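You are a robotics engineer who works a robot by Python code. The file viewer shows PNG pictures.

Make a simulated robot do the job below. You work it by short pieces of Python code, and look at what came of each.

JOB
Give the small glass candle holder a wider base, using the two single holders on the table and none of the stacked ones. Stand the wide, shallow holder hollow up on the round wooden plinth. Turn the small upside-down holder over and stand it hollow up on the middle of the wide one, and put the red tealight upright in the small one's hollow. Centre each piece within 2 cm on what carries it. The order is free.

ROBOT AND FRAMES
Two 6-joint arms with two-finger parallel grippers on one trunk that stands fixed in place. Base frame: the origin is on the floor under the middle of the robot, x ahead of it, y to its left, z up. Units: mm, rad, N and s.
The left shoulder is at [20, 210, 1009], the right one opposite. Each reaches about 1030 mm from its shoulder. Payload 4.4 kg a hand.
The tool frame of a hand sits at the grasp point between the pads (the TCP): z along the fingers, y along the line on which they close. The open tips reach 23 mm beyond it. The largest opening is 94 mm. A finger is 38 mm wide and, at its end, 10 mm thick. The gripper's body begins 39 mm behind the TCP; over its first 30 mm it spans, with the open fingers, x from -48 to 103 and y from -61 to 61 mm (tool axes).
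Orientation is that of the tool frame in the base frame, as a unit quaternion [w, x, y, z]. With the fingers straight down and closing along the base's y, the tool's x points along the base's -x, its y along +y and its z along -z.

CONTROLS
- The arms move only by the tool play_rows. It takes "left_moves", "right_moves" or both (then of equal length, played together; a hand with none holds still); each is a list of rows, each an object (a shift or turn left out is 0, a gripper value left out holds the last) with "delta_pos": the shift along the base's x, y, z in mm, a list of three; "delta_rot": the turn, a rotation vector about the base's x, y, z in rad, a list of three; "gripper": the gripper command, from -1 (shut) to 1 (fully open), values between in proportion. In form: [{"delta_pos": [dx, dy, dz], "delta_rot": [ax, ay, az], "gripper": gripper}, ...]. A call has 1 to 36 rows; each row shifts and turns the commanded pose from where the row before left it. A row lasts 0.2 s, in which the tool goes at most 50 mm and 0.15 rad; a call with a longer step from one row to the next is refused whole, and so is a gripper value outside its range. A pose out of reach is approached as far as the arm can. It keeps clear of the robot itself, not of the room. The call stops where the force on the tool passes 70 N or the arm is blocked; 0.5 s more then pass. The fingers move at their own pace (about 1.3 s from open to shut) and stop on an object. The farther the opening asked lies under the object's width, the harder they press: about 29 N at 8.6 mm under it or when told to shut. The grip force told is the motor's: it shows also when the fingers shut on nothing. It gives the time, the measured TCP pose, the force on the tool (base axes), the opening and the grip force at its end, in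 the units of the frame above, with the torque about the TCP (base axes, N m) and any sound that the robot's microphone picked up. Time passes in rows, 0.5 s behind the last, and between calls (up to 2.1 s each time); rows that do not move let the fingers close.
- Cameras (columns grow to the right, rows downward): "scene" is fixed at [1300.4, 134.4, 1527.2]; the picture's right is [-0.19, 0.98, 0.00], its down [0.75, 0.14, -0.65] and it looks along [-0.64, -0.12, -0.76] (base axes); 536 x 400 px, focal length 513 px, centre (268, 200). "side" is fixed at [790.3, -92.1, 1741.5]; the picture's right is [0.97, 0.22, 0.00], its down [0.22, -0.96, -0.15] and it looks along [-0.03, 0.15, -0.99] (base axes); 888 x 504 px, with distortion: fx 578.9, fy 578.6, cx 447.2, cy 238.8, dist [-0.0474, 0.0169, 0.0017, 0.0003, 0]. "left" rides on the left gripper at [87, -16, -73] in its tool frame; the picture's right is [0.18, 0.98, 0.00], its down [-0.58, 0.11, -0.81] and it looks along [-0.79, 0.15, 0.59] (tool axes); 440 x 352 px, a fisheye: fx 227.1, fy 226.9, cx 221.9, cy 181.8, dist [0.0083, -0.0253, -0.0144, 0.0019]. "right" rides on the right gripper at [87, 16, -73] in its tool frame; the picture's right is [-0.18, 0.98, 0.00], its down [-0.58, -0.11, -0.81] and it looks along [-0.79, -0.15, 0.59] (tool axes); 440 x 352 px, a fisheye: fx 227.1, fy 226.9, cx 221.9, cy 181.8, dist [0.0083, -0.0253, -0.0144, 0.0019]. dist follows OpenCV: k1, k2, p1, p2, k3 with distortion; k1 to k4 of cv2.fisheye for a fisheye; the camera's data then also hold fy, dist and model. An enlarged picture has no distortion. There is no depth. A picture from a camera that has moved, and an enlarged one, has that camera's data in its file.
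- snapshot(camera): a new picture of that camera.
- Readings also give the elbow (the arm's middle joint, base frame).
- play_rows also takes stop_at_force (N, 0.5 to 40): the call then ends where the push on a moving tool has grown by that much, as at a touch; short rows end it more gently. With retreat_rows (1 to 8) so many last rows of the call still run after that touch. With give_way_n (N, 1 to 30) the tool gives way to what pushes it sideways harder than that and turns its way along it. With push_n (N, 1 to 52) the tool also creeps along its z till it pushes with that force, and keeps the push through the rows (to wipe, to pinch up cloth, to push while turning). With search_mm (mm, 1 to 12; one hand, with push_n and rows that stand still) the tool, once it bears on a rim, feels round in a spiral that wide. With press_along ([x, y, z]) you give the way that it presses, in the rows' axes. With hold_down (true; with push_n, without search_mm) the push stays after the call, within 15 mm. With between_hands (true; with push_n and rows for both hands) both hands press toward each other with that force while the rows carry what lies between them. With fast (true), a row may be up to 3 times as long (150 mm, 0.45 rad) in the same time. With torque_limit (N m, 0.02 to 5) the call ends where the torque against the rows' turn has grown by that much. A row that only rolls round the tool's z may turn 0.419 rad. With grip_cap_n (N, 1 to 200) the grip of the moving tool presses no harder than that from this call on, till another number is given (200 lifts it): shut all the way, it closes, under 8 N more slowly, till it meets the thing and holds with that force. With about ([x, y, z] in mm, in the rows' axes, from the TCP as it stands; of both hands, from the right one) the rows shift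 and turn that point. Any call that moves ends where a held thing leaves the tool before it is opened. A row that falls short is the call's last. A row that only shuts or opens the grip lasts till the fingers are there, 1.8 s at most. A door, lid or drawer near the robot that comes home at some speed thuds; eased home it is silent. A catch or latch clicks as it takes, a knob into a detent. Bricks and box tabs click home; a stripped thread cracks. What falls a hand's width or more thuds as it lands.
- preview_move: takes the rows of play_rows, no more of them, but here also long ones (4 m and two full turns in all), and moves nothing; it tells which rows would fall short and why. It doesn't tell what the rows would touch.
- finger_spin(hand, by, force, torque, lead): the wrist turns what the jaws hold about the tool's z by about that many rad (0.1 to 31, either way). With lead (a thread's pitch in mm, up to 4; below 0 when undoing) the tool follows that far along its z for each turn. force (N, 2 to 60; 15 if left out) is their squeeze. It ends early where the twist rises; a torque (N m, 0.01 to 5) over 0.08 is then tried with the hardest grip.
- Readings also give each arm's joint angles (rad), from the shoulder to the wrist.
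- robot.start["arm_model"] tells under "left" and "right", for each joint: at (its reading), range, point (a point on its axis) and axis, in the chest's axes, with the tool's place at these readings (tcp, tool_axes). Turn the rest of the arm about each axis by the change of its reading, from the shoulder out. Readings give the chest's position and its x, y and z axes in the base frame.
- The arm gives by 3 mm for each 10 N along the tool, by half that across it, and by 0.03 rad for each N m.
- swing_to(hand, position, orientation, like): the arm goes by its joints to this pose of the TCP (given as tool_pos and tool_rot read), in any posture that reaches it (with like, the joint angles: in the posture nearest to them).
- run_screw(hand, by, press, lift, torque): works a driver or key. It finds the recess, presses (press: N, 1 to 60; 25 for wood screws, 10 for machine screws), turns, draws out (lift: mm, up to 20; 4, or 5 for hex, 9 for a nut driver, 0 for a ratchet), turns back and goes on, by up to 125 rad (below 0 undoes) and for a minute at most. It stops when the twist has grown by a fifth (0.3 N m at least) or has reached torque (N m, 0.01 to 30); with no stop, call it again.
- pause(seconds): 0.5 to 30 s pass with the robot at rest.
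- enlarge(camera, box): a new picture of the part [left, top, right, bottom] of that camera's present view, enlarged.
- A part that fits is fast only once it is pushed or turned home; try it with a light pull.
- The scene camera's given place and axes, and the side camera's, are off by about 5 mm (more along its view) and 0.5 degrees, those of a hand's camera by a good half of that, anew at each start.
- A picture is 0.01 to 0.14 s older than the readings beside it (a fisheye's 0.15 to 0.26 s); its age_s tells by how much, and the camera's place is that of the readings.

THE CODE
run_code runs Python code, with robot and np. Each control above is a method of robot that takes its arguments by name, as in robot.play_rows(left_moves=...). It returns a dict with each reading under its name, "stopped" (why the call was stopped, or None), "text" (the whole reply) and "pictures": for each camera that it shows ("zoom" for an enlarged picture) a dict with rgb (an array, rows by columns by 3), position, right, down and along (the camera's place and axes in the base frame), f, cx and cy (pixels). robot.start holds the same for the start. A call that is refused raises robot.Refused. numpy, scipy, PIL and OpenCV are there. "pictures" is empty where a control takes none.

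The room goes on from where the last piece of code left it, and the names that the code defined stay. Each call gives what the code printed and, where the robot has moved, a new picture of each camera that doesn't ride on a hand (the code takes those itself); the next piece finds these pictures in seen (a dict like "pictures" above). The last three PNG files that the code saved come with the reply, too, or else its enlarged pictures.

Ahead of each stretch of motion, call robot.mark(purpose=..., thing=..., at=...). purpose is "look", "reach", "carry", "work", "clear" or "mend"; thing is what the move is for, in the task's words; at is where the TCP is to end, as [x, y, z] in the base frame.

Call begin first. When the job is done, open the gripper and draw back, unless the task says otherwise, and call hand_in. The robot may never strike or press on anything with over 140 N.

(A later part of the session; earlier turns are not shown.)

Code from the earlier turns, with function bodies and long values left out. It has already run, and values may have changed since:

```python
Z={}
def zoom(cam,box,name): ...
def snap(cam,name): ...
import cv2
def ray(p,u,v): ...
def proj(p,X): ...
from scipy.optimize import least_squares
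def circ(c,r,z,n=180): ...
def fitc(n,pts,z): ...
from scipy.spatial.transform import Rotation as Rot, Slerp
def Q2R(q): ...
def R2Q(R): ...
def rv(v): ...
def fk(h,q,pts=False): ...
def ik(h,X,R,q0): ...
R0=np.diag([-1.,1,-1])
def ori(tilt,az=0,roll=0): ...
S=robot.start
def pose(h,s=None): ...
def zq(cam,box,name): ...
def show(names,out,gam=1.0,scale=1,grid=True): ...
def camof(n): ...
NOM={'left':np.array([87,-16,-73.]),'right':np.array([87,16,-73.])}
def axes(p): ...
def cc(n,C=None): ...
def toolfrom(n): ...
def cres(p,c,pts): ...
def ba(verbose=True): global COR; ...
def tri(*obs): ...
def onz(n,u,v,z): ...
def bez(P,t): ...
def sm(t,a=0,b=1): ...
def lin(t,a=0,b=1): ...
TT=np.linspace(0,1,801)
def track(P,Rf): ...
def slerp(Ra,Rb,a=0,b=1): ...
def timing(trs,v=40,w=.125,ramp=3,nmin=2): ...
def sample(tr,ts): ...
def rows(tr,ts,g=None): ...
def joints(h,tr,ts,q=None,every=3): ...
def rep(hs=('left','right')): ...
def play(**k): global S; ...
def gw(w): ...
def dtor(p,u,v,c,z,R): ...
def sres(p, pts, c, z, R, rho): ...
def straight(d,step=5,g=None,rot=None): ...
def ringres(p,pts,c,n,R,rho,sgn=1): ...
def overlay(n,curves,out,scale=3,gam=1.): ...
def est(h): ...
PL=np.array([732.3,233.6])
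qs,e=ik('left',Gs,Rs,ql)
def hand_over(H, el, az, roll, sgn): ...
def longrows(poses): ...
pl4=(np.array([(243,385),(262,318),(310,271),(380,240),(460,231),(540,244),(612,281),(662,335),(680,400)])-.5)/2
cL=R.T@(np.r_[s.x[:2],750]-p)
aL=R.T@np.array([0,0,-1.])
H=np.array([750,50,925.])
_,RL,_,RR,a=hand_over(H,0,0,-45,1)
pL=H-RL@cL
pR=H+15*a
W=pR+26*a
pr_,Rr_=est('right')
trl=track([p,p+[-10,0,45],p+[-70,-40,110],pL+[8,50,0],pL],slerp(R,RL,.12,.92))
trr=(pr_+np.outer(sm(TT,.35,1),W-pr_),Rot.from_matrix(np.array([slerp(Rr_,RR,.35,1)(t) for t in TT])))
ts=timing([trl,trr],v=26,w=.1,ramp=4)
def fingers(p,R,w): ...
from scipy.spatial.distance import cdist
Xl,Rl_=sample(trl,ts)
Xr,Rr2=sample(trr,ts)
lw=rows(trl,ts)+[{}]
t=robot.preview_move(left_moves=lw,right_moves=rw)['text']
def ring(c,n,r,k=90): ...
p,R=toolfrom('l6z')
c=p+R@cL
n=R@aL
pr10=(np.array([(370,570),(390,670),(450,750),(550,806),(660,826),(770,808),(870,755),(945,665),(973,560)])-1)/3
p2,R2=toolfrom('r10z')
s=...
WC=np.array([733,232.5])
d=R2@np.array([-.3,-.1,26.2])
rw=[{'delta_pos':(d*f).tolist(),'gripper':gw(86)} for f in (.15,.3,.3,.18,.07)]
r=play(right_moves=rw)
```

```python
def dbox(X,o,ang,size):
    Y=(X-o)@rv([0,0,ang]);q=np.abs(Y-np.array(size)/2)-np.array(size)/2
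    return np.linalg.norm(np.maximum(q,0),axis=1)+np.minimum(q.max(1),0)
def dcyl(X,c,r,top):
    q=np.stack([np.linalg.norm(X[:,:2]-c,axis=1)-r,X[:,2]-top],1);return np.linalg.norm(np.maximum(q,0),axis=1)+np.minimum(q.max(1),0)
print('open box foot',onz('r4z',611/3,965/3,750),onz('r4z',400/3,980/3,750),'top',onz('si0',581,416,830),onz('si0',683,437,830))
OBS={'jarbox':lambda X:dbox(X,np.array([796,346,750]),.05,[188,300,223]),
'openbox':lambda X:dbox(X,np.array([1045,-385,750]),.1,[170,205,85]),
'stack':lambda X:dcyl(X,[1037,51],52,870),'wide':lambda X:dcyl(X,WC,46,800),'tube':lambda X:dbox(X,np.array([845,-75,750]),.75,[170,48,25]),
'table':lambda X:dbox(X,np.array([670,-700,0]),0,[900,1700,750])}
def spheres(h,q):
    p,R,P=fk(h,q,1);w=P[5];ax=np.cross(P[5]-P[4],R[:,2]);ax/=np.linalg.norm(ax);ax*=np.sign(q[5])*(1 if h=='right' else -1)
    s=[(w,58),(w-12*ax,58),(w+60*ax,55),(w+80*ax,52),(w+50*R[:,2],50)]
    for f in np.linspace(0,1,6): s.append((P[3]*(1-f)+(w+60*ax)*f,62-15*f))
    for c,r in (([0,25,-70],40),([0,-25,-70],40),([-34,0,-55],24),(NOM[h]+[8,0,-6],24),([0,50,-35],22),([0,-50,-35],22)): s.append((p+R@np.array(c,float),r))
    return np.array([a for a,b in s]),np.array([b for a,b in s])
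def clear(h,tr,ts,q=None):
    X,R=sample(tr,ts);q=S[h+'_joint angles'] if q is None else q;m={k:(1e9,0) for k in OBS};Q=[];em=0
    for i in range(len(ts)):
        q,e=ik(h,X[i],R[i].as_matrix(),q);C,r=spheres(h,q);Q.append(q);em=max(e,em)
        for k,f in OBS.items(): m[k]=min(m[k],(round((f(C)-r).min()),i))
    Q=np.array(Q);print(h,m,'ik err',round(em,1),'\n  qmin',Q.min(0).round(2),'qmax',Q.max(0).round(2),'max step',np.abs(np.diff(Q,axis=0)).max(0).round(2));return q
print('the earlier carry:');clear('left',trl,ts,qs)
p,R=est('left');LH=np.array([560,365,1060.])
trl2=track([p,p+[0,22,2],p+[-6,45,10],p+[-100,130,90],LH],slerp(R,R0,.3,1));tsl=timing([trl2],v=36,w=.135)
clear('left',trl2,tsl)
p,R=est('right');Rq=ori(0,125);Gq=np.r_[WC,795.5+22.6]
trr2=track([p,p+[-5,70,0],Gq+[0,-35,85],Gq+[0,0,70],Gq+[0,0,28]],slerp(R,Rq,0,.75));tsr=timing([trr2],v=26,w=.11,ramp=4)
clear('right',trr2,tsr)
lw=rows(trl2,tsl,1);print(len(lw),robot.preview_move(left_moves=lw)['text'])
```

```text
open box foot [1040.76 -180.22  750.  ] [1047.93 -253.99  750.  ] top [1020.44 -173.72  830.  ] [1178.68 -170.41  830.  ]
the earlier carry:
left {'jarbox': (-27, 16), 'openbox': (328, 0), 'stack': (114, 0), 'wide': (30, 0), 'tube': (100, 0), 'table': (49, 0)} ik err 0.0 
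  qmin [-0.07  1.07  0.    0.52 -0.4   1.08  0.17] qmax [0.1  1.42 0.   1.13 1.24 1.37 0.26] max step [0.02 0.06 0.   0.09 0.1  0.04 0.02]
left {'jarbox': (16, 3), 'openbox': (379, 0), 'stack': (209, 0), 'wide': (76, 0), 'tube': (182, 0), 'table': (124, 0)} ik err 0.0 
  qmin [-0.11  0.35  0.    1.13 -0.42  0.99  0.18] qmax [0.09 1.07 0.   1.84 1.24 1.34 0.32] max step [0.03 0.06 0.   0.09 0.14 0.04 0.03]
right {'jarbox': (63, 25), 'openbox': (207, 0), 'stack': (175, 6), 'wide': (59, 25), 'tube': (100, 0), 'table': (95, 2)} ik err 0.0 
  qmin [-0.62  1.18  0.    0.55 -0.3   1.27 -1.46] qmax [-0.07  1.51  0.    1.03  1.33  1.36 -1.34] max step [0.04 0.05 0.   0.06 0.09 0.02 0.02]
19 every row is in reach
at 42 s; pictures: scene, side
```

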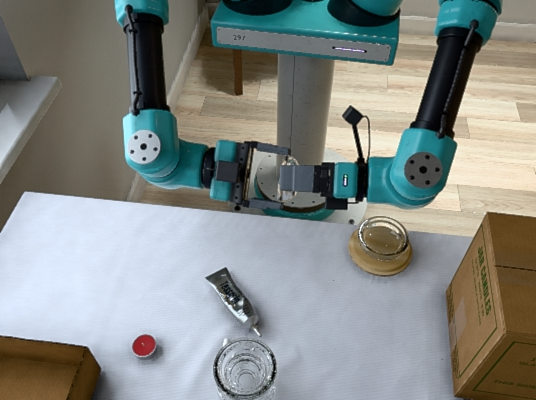

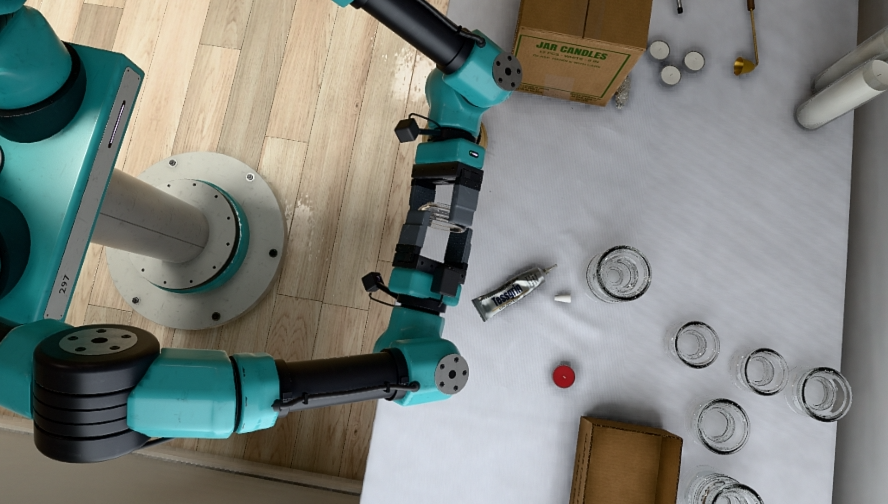

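```python
p,R=est('left');pr_,Rr_=est('right')
trl2=track([p,p+[0,14,0],p+[-12,32,12],p+[-105,70,100],LH],slerp(R,R0,.35,1));tsl=timing([trl2],v=34,w=.135,ramp=4)
clear('left',trl2,tsl)
tf=np.interp(np.arange(0,6,.34),np.arange(len(tsl)),tsl);Xl,Rl_=sample(trl2,tf)
def dense(p,R,w):
    g=np.array([[x,sy*(w/2+y),z] for x in np.linspace(-19,19,9) for sy in(-1,1) for y in(0,5,10) for z in np.linspace(-39,23,16)]);return p+g@R.T
other=np.r_[dense(pr_,Rr_,76),pr_+np.r_[circ([0,0],38.3,19),circ([0,0],35,28),circ([0,0],26,42)]@Rr_.T]
gap=[round(cdist(dense(Xl[i],Rl_[i].as_matrix(),94),other).min()) for i in range(len(tf))];print(gap);assert min(gap)>5
lw=[{'gripper':1}]+rows(trl2,tsl,1);t=robot.preview_move(left_moves=lw)['text'];print(len(lw),t);assert 'every row' in t
robot.mark(purpose='clear',thing='small holder',at=LH.tolist())
r=play(left_moves=lw);rep(['right'])
zq('right',[110,80,330,250],'r12z');show(['r11z','r12z'],'a.png',.8,2)
p,R=est('right')
trr2=track([p,p+[-5,70,0],Gq+[0,-35,85],Gq+[0,0,70],Gq+[0,0,28]],slerp(R,Rq,0,.75));tsr=timing([trr2],v=26,w=.11,ramp=4)
rw=rows(trr2,tsr)+[{}];print(len(rw),robot.preview_move(right_moves=rw+[{'delta_pos':[0,0,-30]}])['text'])
zq('side',[415,95,495,175],'si8');overlay('si8',[circ(WC,45.5,792.5,90),circ(PL,52,765,90)],'b.png',2)
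```

```text
left {'jarbox': (25, 3), 'openbox': (379, 0), 'stack': (209, 0), 'wide': (76, 0), 'tube': (182, 0), 'table': (124, 0)} ik err 0.0 
  qmin [-0.16  0.35  0.    1.13 -0.42  0.99  0.17] qmax [0.08 1.07 0.   1.84 1.24 1.32 0.36] max step [0.04 0.06 0.   0.08 0.14 0.03 0.03]
[8, 8, 8, 8, 10, 11, 13, 15, 19, 21, 21, 22, 23, 24, 25, 26, 27, 28]
22 every row is in reach
t 47.2 stopped None
left [559.1, 366.7, 1058.5] fk [ 560.7  366.4 1058.6] [-0.002, -0.001, 1.0, 0.0] F [0.0, 0.1, 0.1] T [-0.02, 0.02, 0.0] w 94.0 g 0.0 [0.009, 0.349, 0.0, 1.841, -0.421, 0.993, 0.234]
["left joints allow a turn about the tool's z of: [3.142, -2.793]"]
t 47.2 stopped None
right [750.8, 34.6, 925.3] fk [752.3  34.1 924.2] [0.273, -0.271, 0.654, 0.652] F [0.3, -0.5, -0.2] T [-0.02, -0.01, -0.03] w 75.6 g 29.1 [-0.07, 1.182, 0.0, 1.021, 1.323, 1.307, -1.377]
26 every row is in reach
at 47 s; pictures: scene, side, a.png, b.png
```

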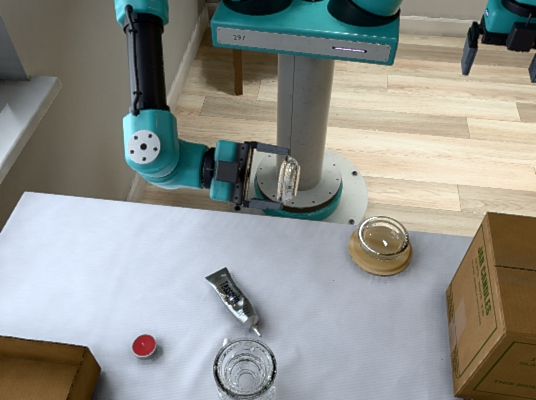

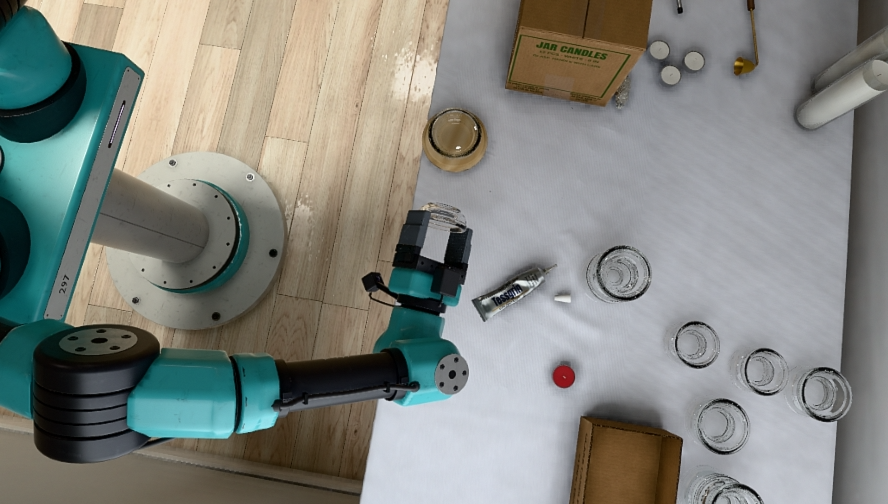

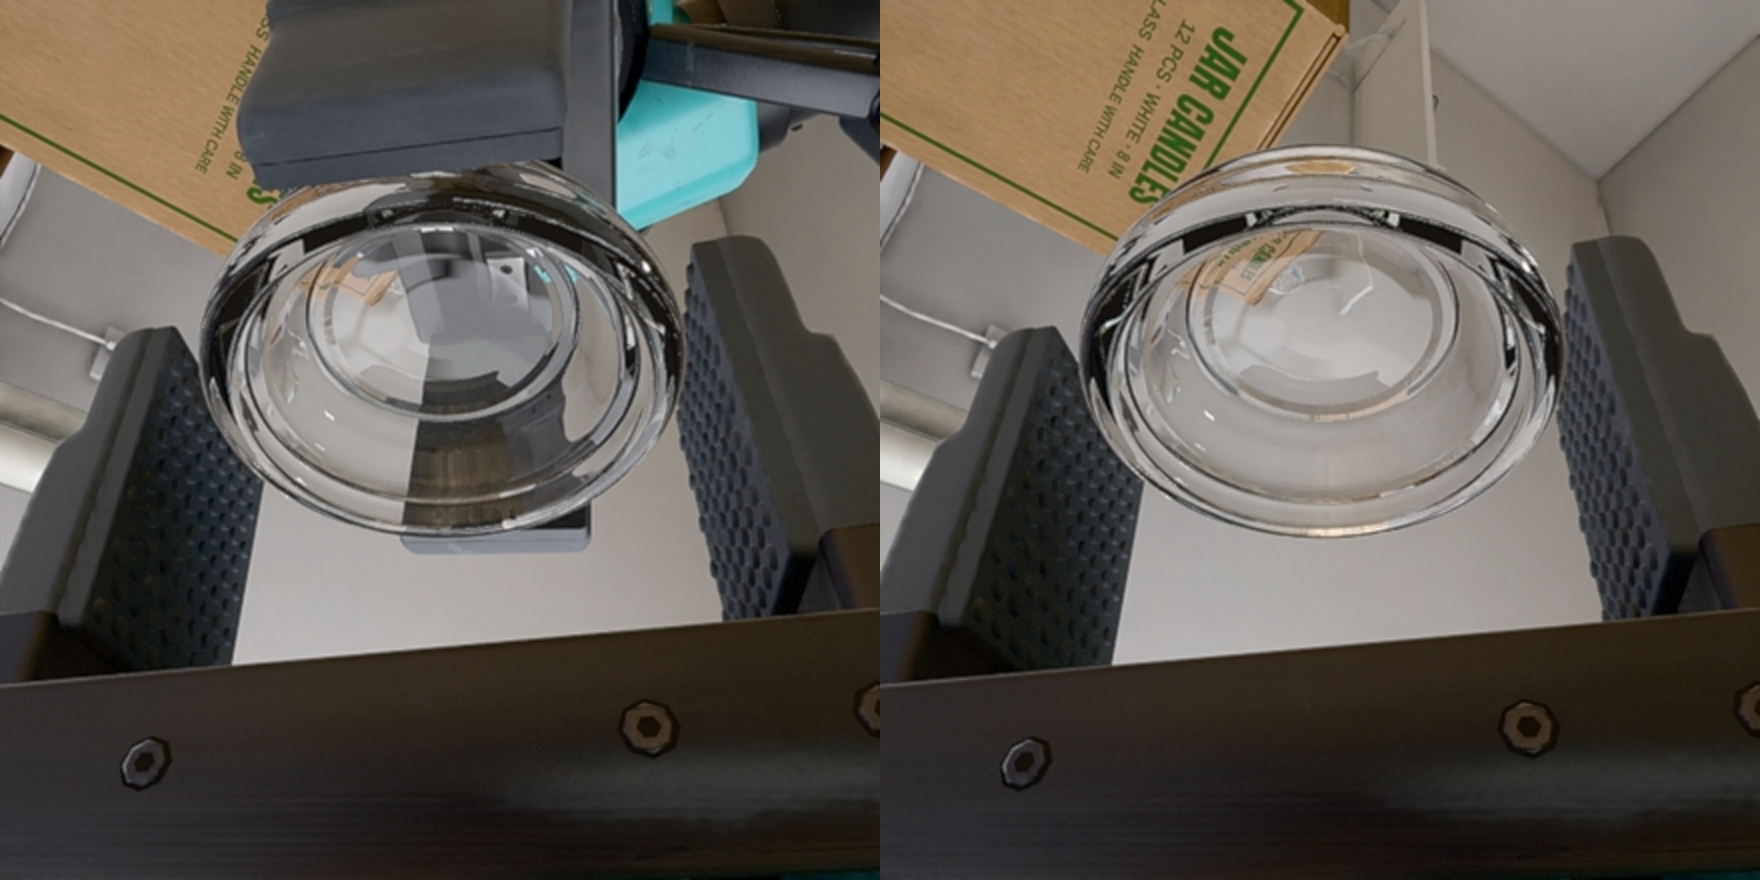

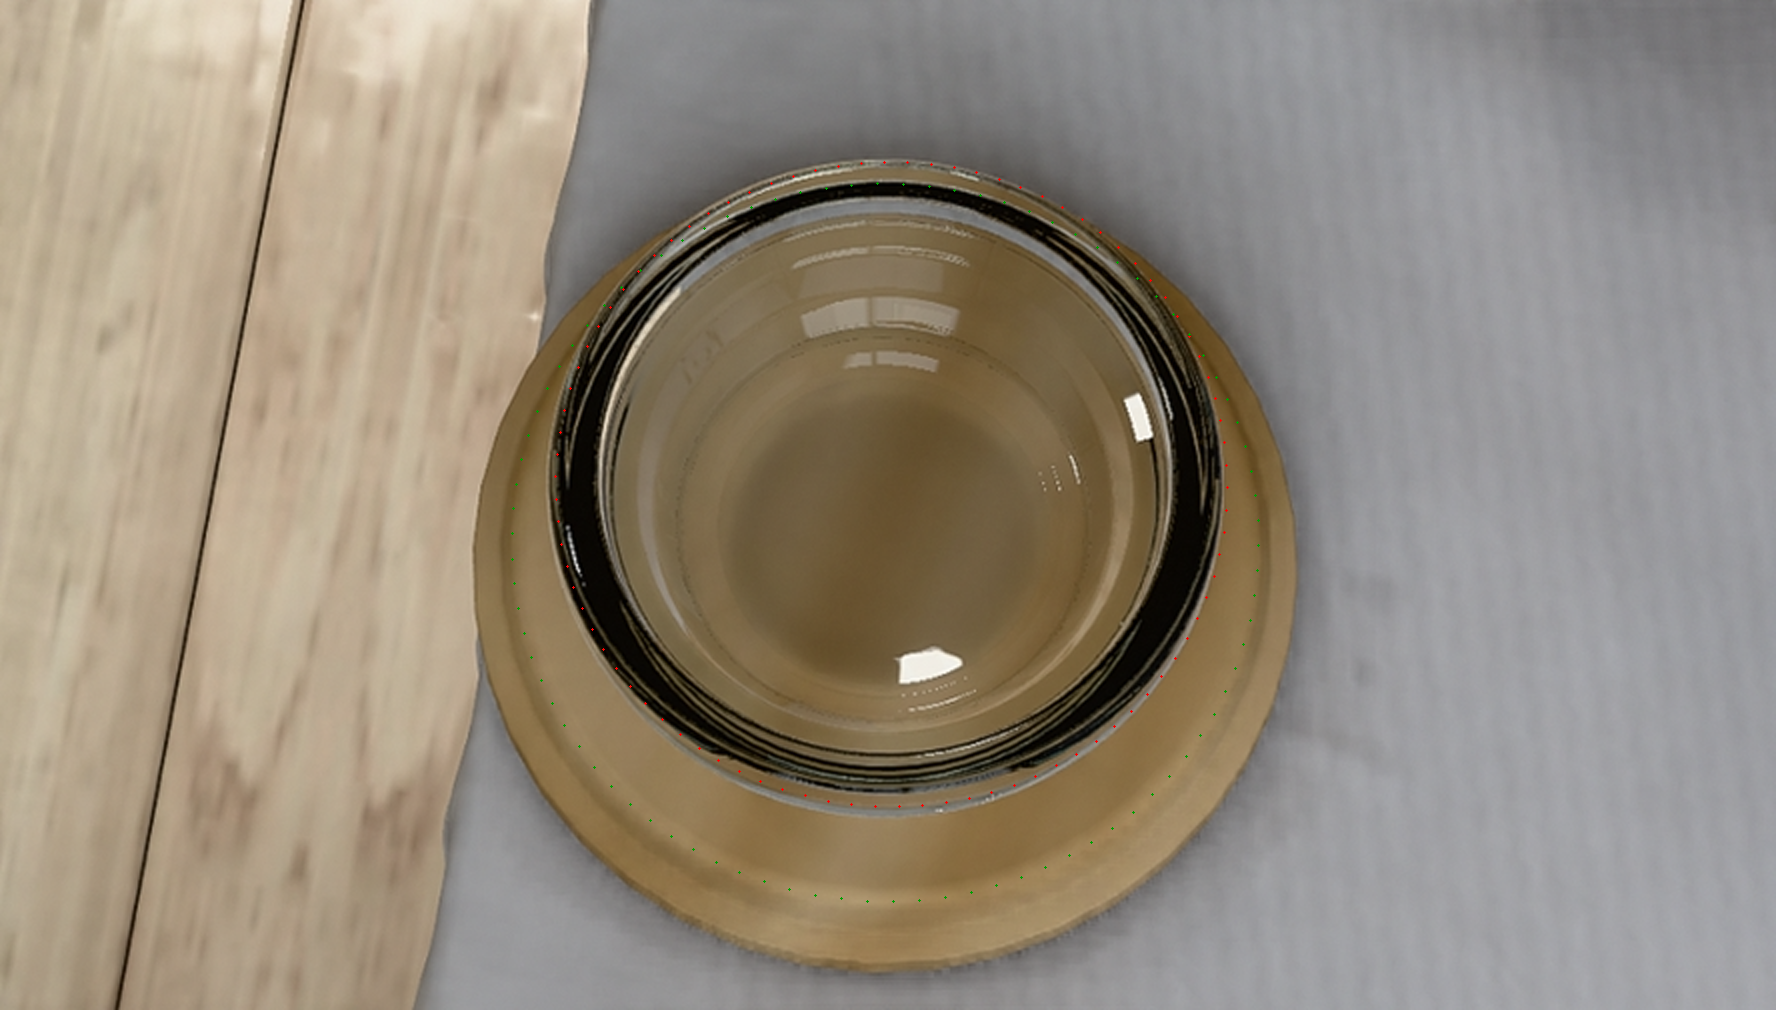

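```python
zq('scene',[255,145,325,215],'sc9');p,R=toolfrom('r12z');n=R[:,2];c=p+R@np.array([0,0,15.3])
overlay('sc9',[ring(c,n,35.5,120),ring(c+26*n,n,25,120)],'c.png',2)
robot.mark(purpose='carry',thing='small holder',at=Gq.tolist())
r=play(right_moves=rw)
zq('right',[110,60,330,250],'r13z');overlay('r13z',[circ(WC,45.5,792.5,90),circ(PL,58.2,751,90)],'a.png',3);print(toolfrom('r13z')[0],Gq)
zq('scene',[335,185,425,280],'sc10');overlay('sc10',[circ(WC,45.5,792.5,90),circ(WC,38.3,Gq[2]+28-18.5,90)],'b.png',3)
```

```text
t 52.6 stopped None
right [732.7, 234.3, 846.3] fk [734.  232.  845.9] [-0.003, 0.886, -0.464, -0.001] F [1.0, 0.5, 0.5] T [0.01, -0.02, 0.01] w 75.6 g 28.9 [-0.613, 1.513, 0.0, 0.557, -0.291, 1.285, -1.449]
["right joints allow a turn about the tool's z of: [4.363, -1.396]"]
[732.43504838 232.17133351 845.17616443] [733.  232.5 818.1]
at 53 s; pictures: scene, side, c.png, a.png, b.png
```

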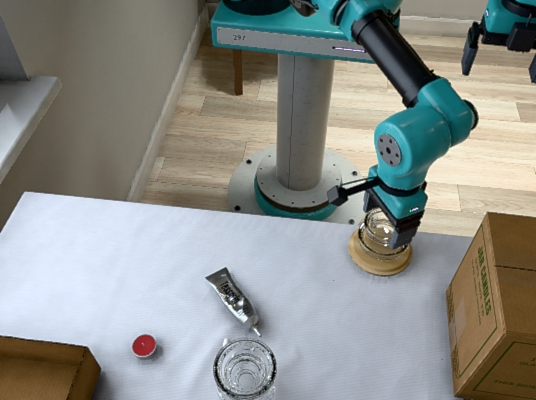

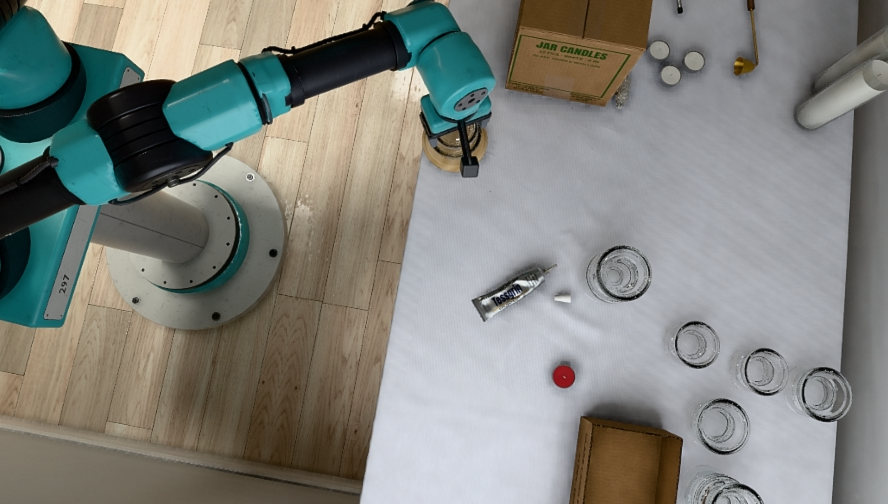

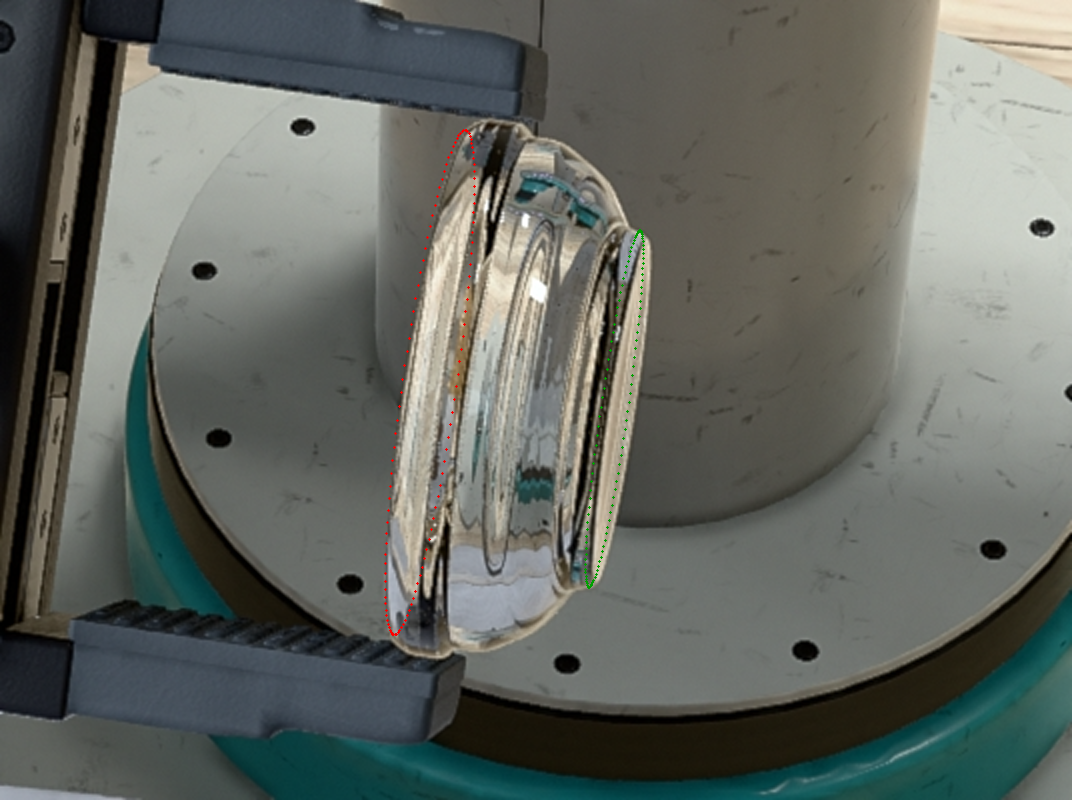

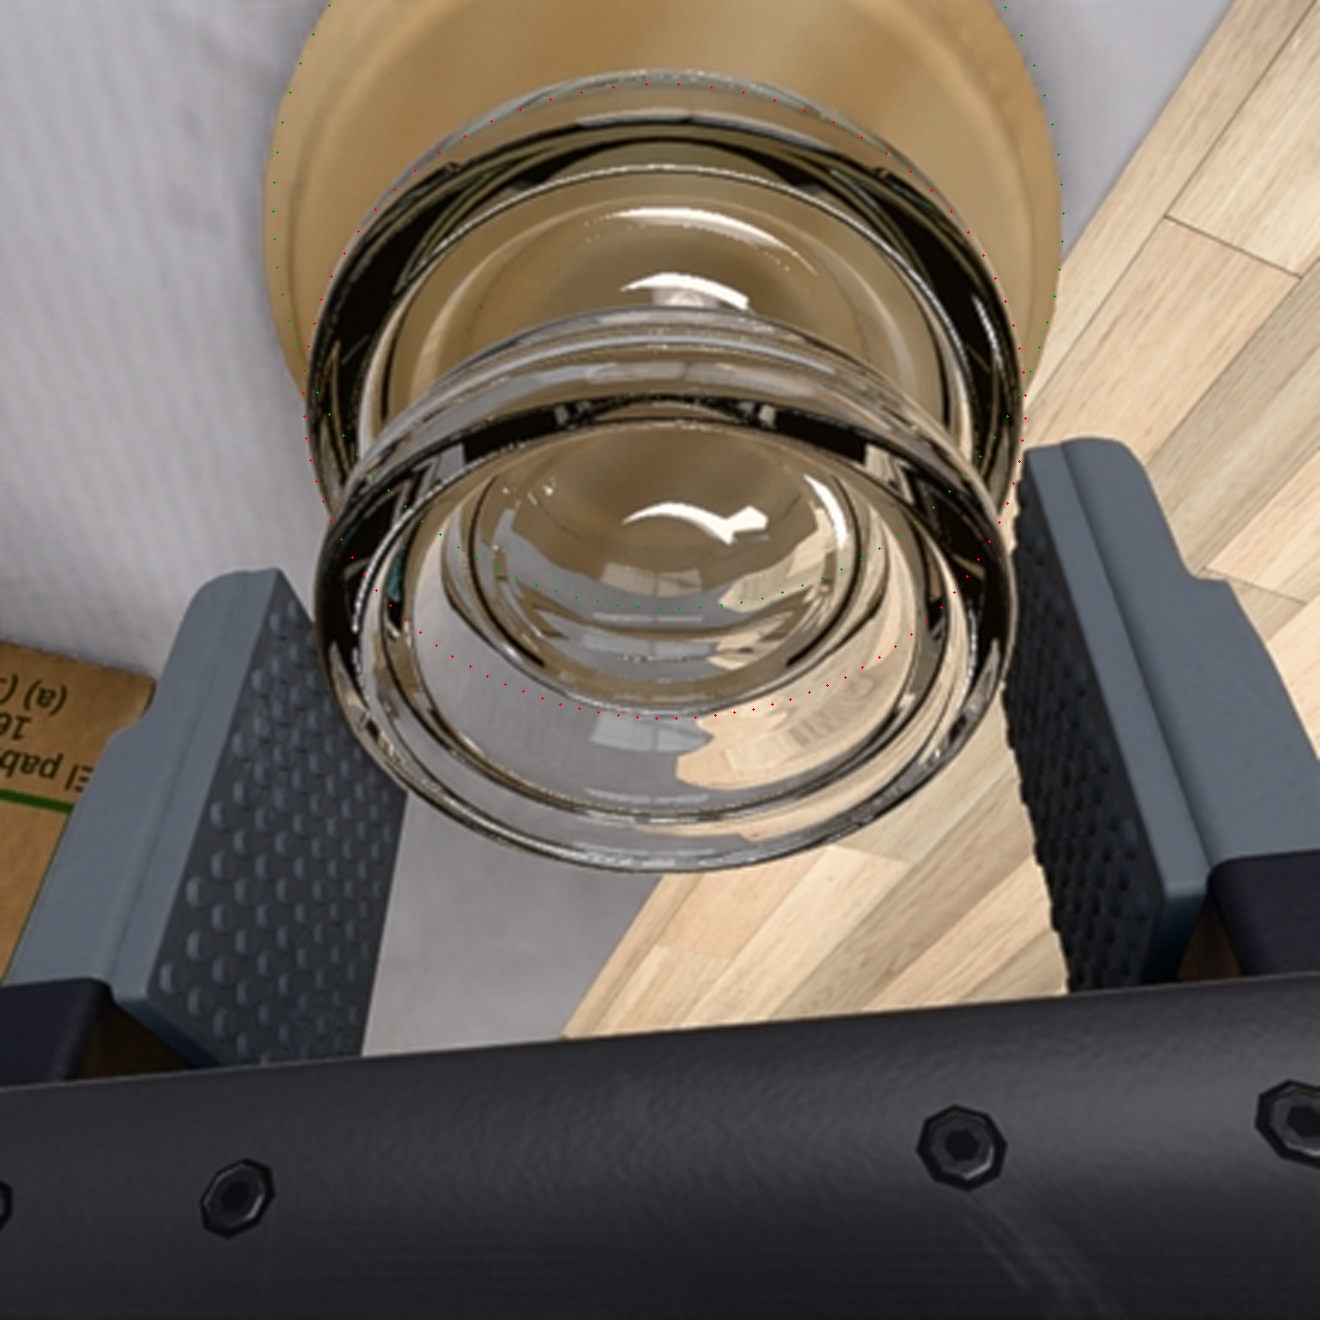

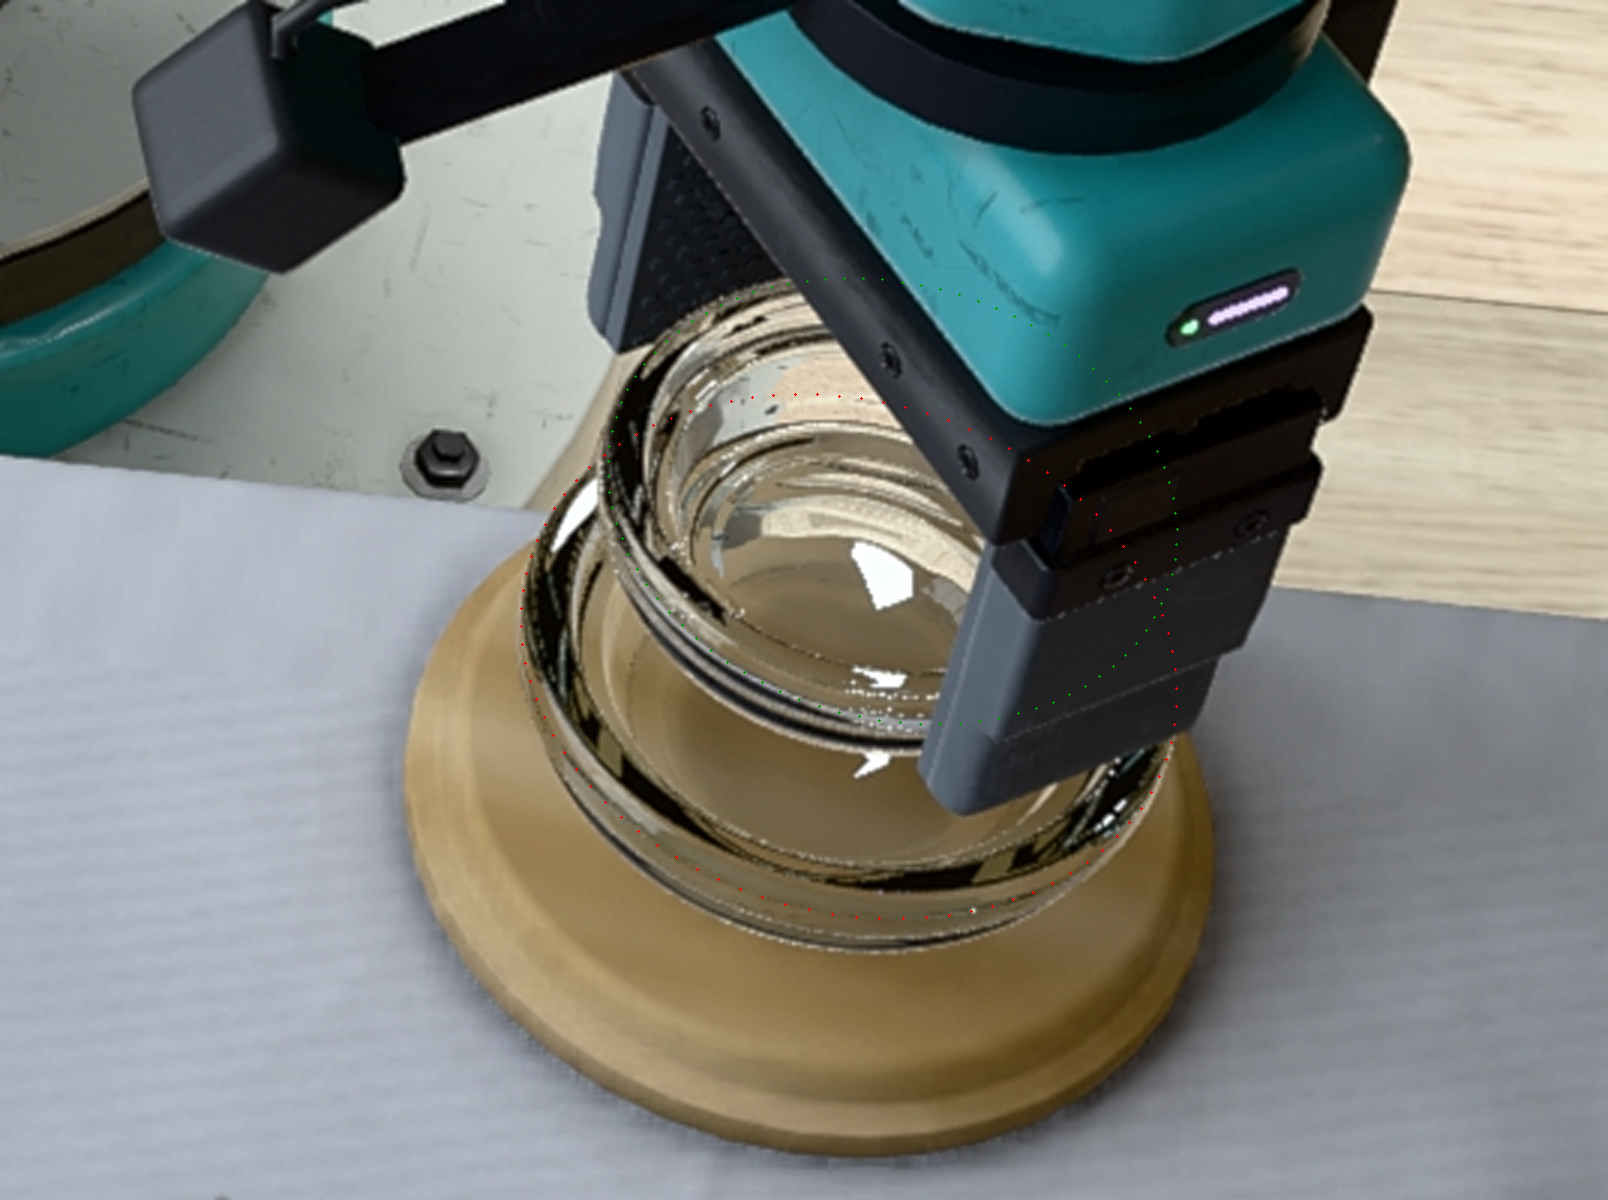

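```python
r=play(right_moves=straight([.3,.5,-23],4.6)+straight([0,0,-8],1.0),stop_at_force=2.5)
zq('right',[110,60,330,250],'r14z');show(['r14z'],'a.png',1,3);print(toolfrom('r14z')[0],Gq)
zq('scene',[335,185,425,280],'sc11');show(['sc11'],'b.png',1,3)
```

```text
t 56.0 stopped stopped in row 14 (right hand): the force on the tool changed by as much as was asked; the commanded pose now lies on the row's line, as far along as the tool got
right [734.1, 231.4, 818.5] fk [734.5 232.8 817.8] [-0.002, 0.886, -0.464, -0.001] F [0.2, 0.2, 0.6] T [-0.04, 0.02, 0.0] w 75.6 g 28.3 [-0.604, 1.552, 0.0, 0.543, -0.297, 1.26, -1.45]
["right joints allow a turn about the tool's z of: [4.363, -1.571]", "stopped in row 14 (right hand): the force on the tool changed by as much as was asked; the commanded pose now lies on the row's line, as far along as the tool got"]
[732.36135148 232.95617662 818.54526859] [733.  232.5 818.1]
at 56 s; pictures: scene, side, a.png, b.png
```

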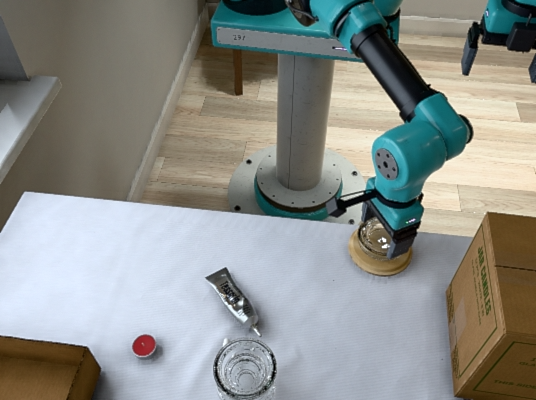

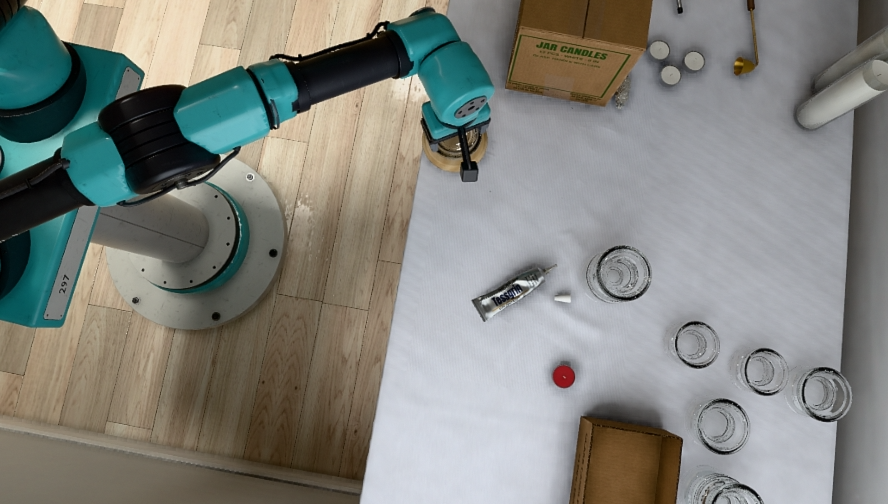

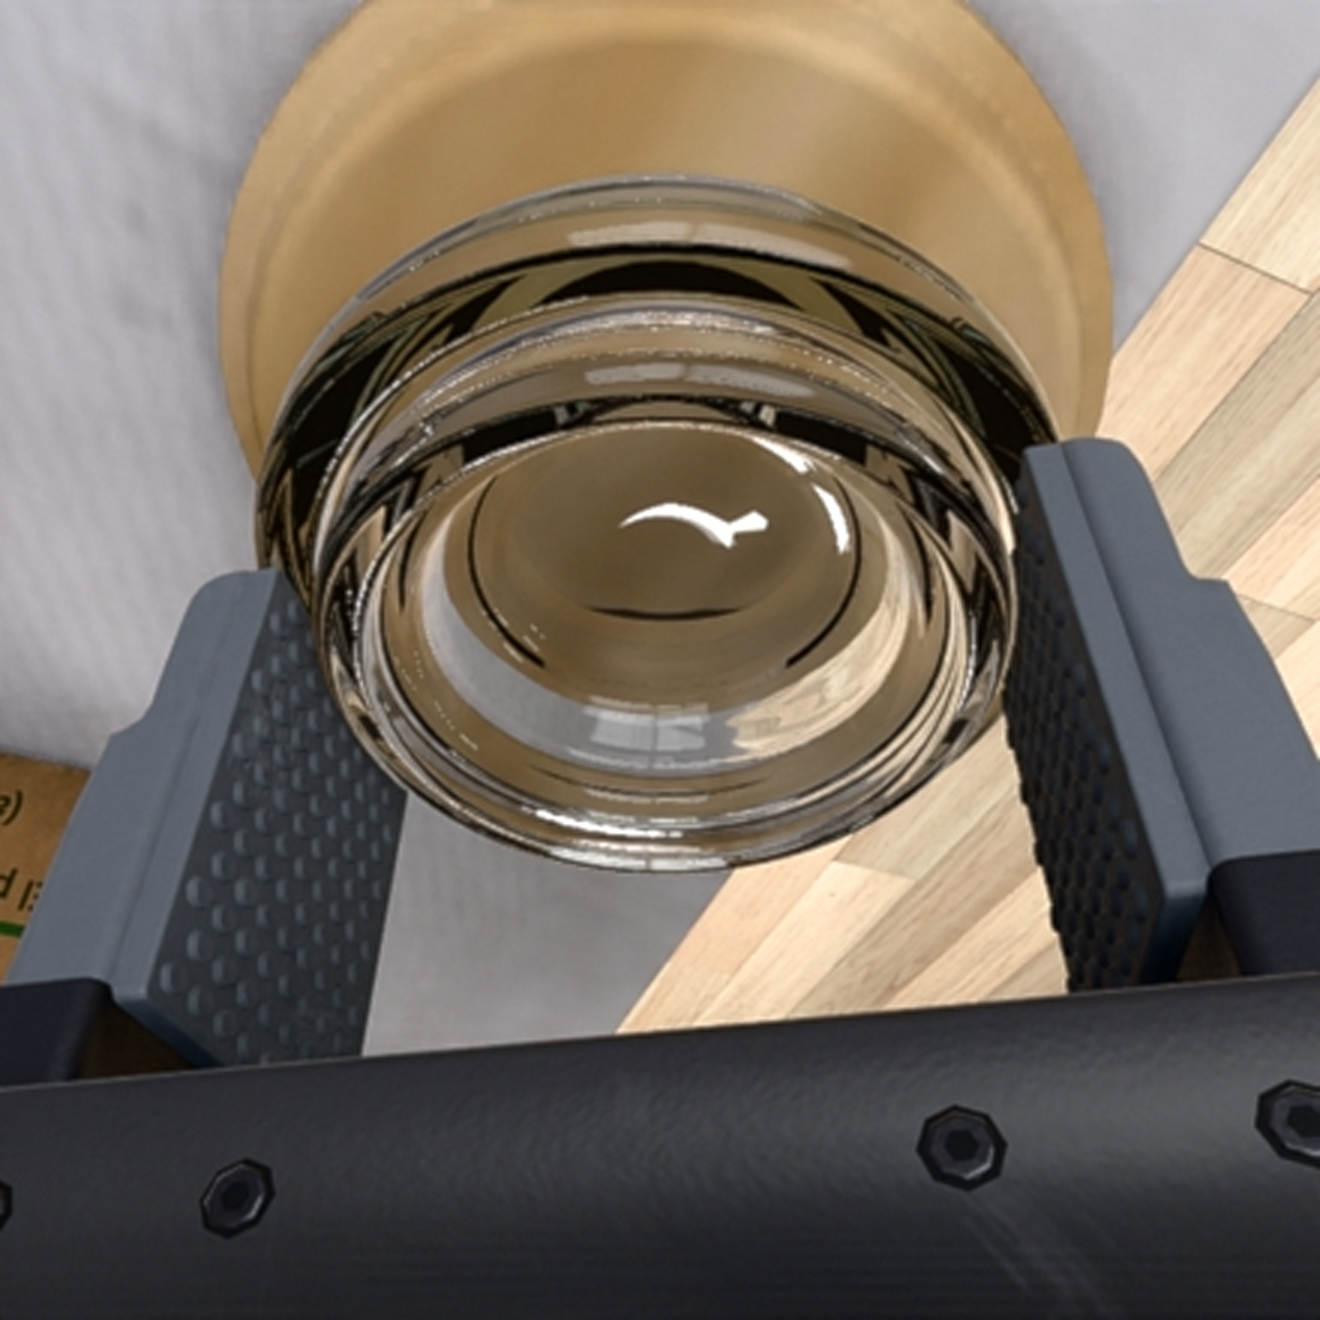

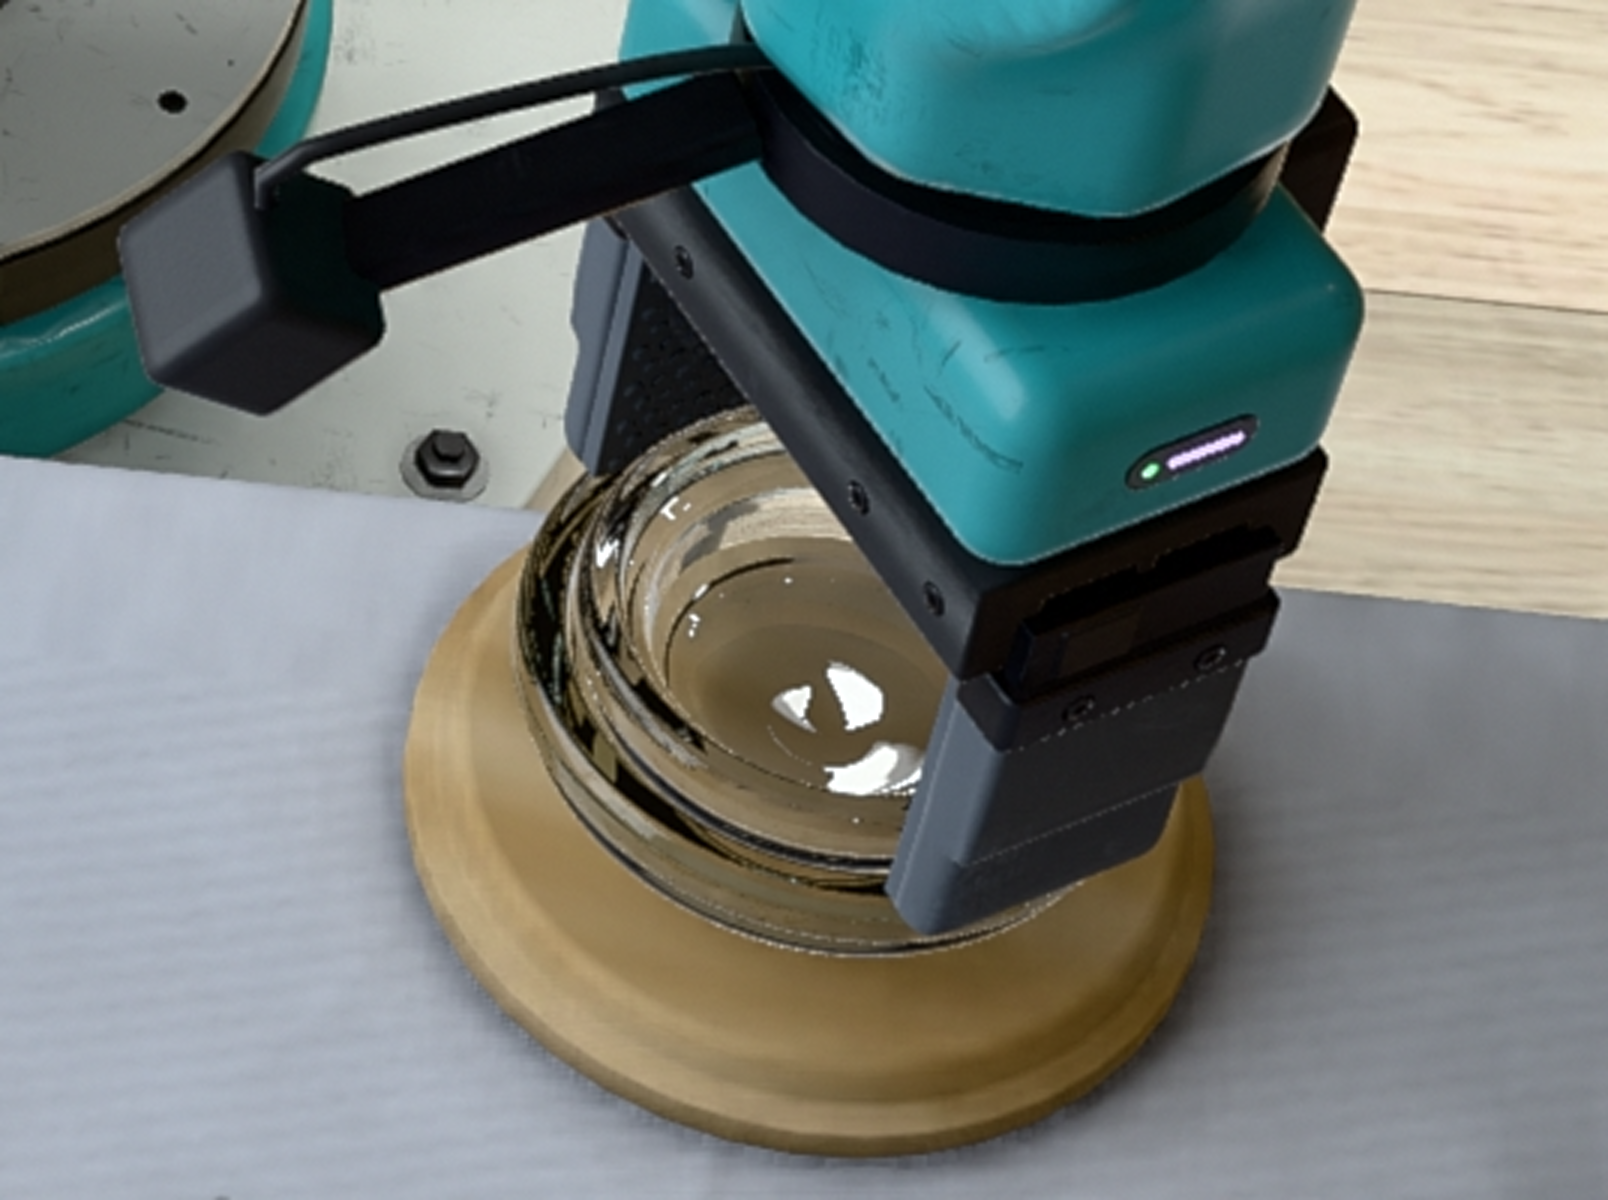

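```python
robot.mark(purpose='clear',thing='small holder',at=list(S['right_tool_pos']))
r=play(right_moves=[{'gripper':gw(81),'delta_pos':[0,0,.3]},{},{},{}])
zq('right',[110,60,330,250],'r15z');show(['r14z','r15z'],'a.png',1,2);print(toolfrom('r15z')[0],Gq)
zq('scene',[335,185,425,280],'sc12');show(['sc12'],'b.png',1,2)
```

```text
t 57.3 stopped None
right [734.1, 231.5, 818.5] fk [734.3 232.6 817.8] [-0.002, 0.886, -0.464, -0.001] F [-0.5, -0.2, 0.4] T [0.0, -0.01, 0.02] w 81.4 g 0.0 [-0.604, 1.552, 0.0, 0.543, -0.297, 1.262, -1.45]
["right joints allow a turn about the tool's z of: [4.363, -1.571]"]
[732.33845106 233.04403505 818.53450974] [733.  232.5 818.1]
at 57 s; pictures: scene, side, a.png, b.png
```

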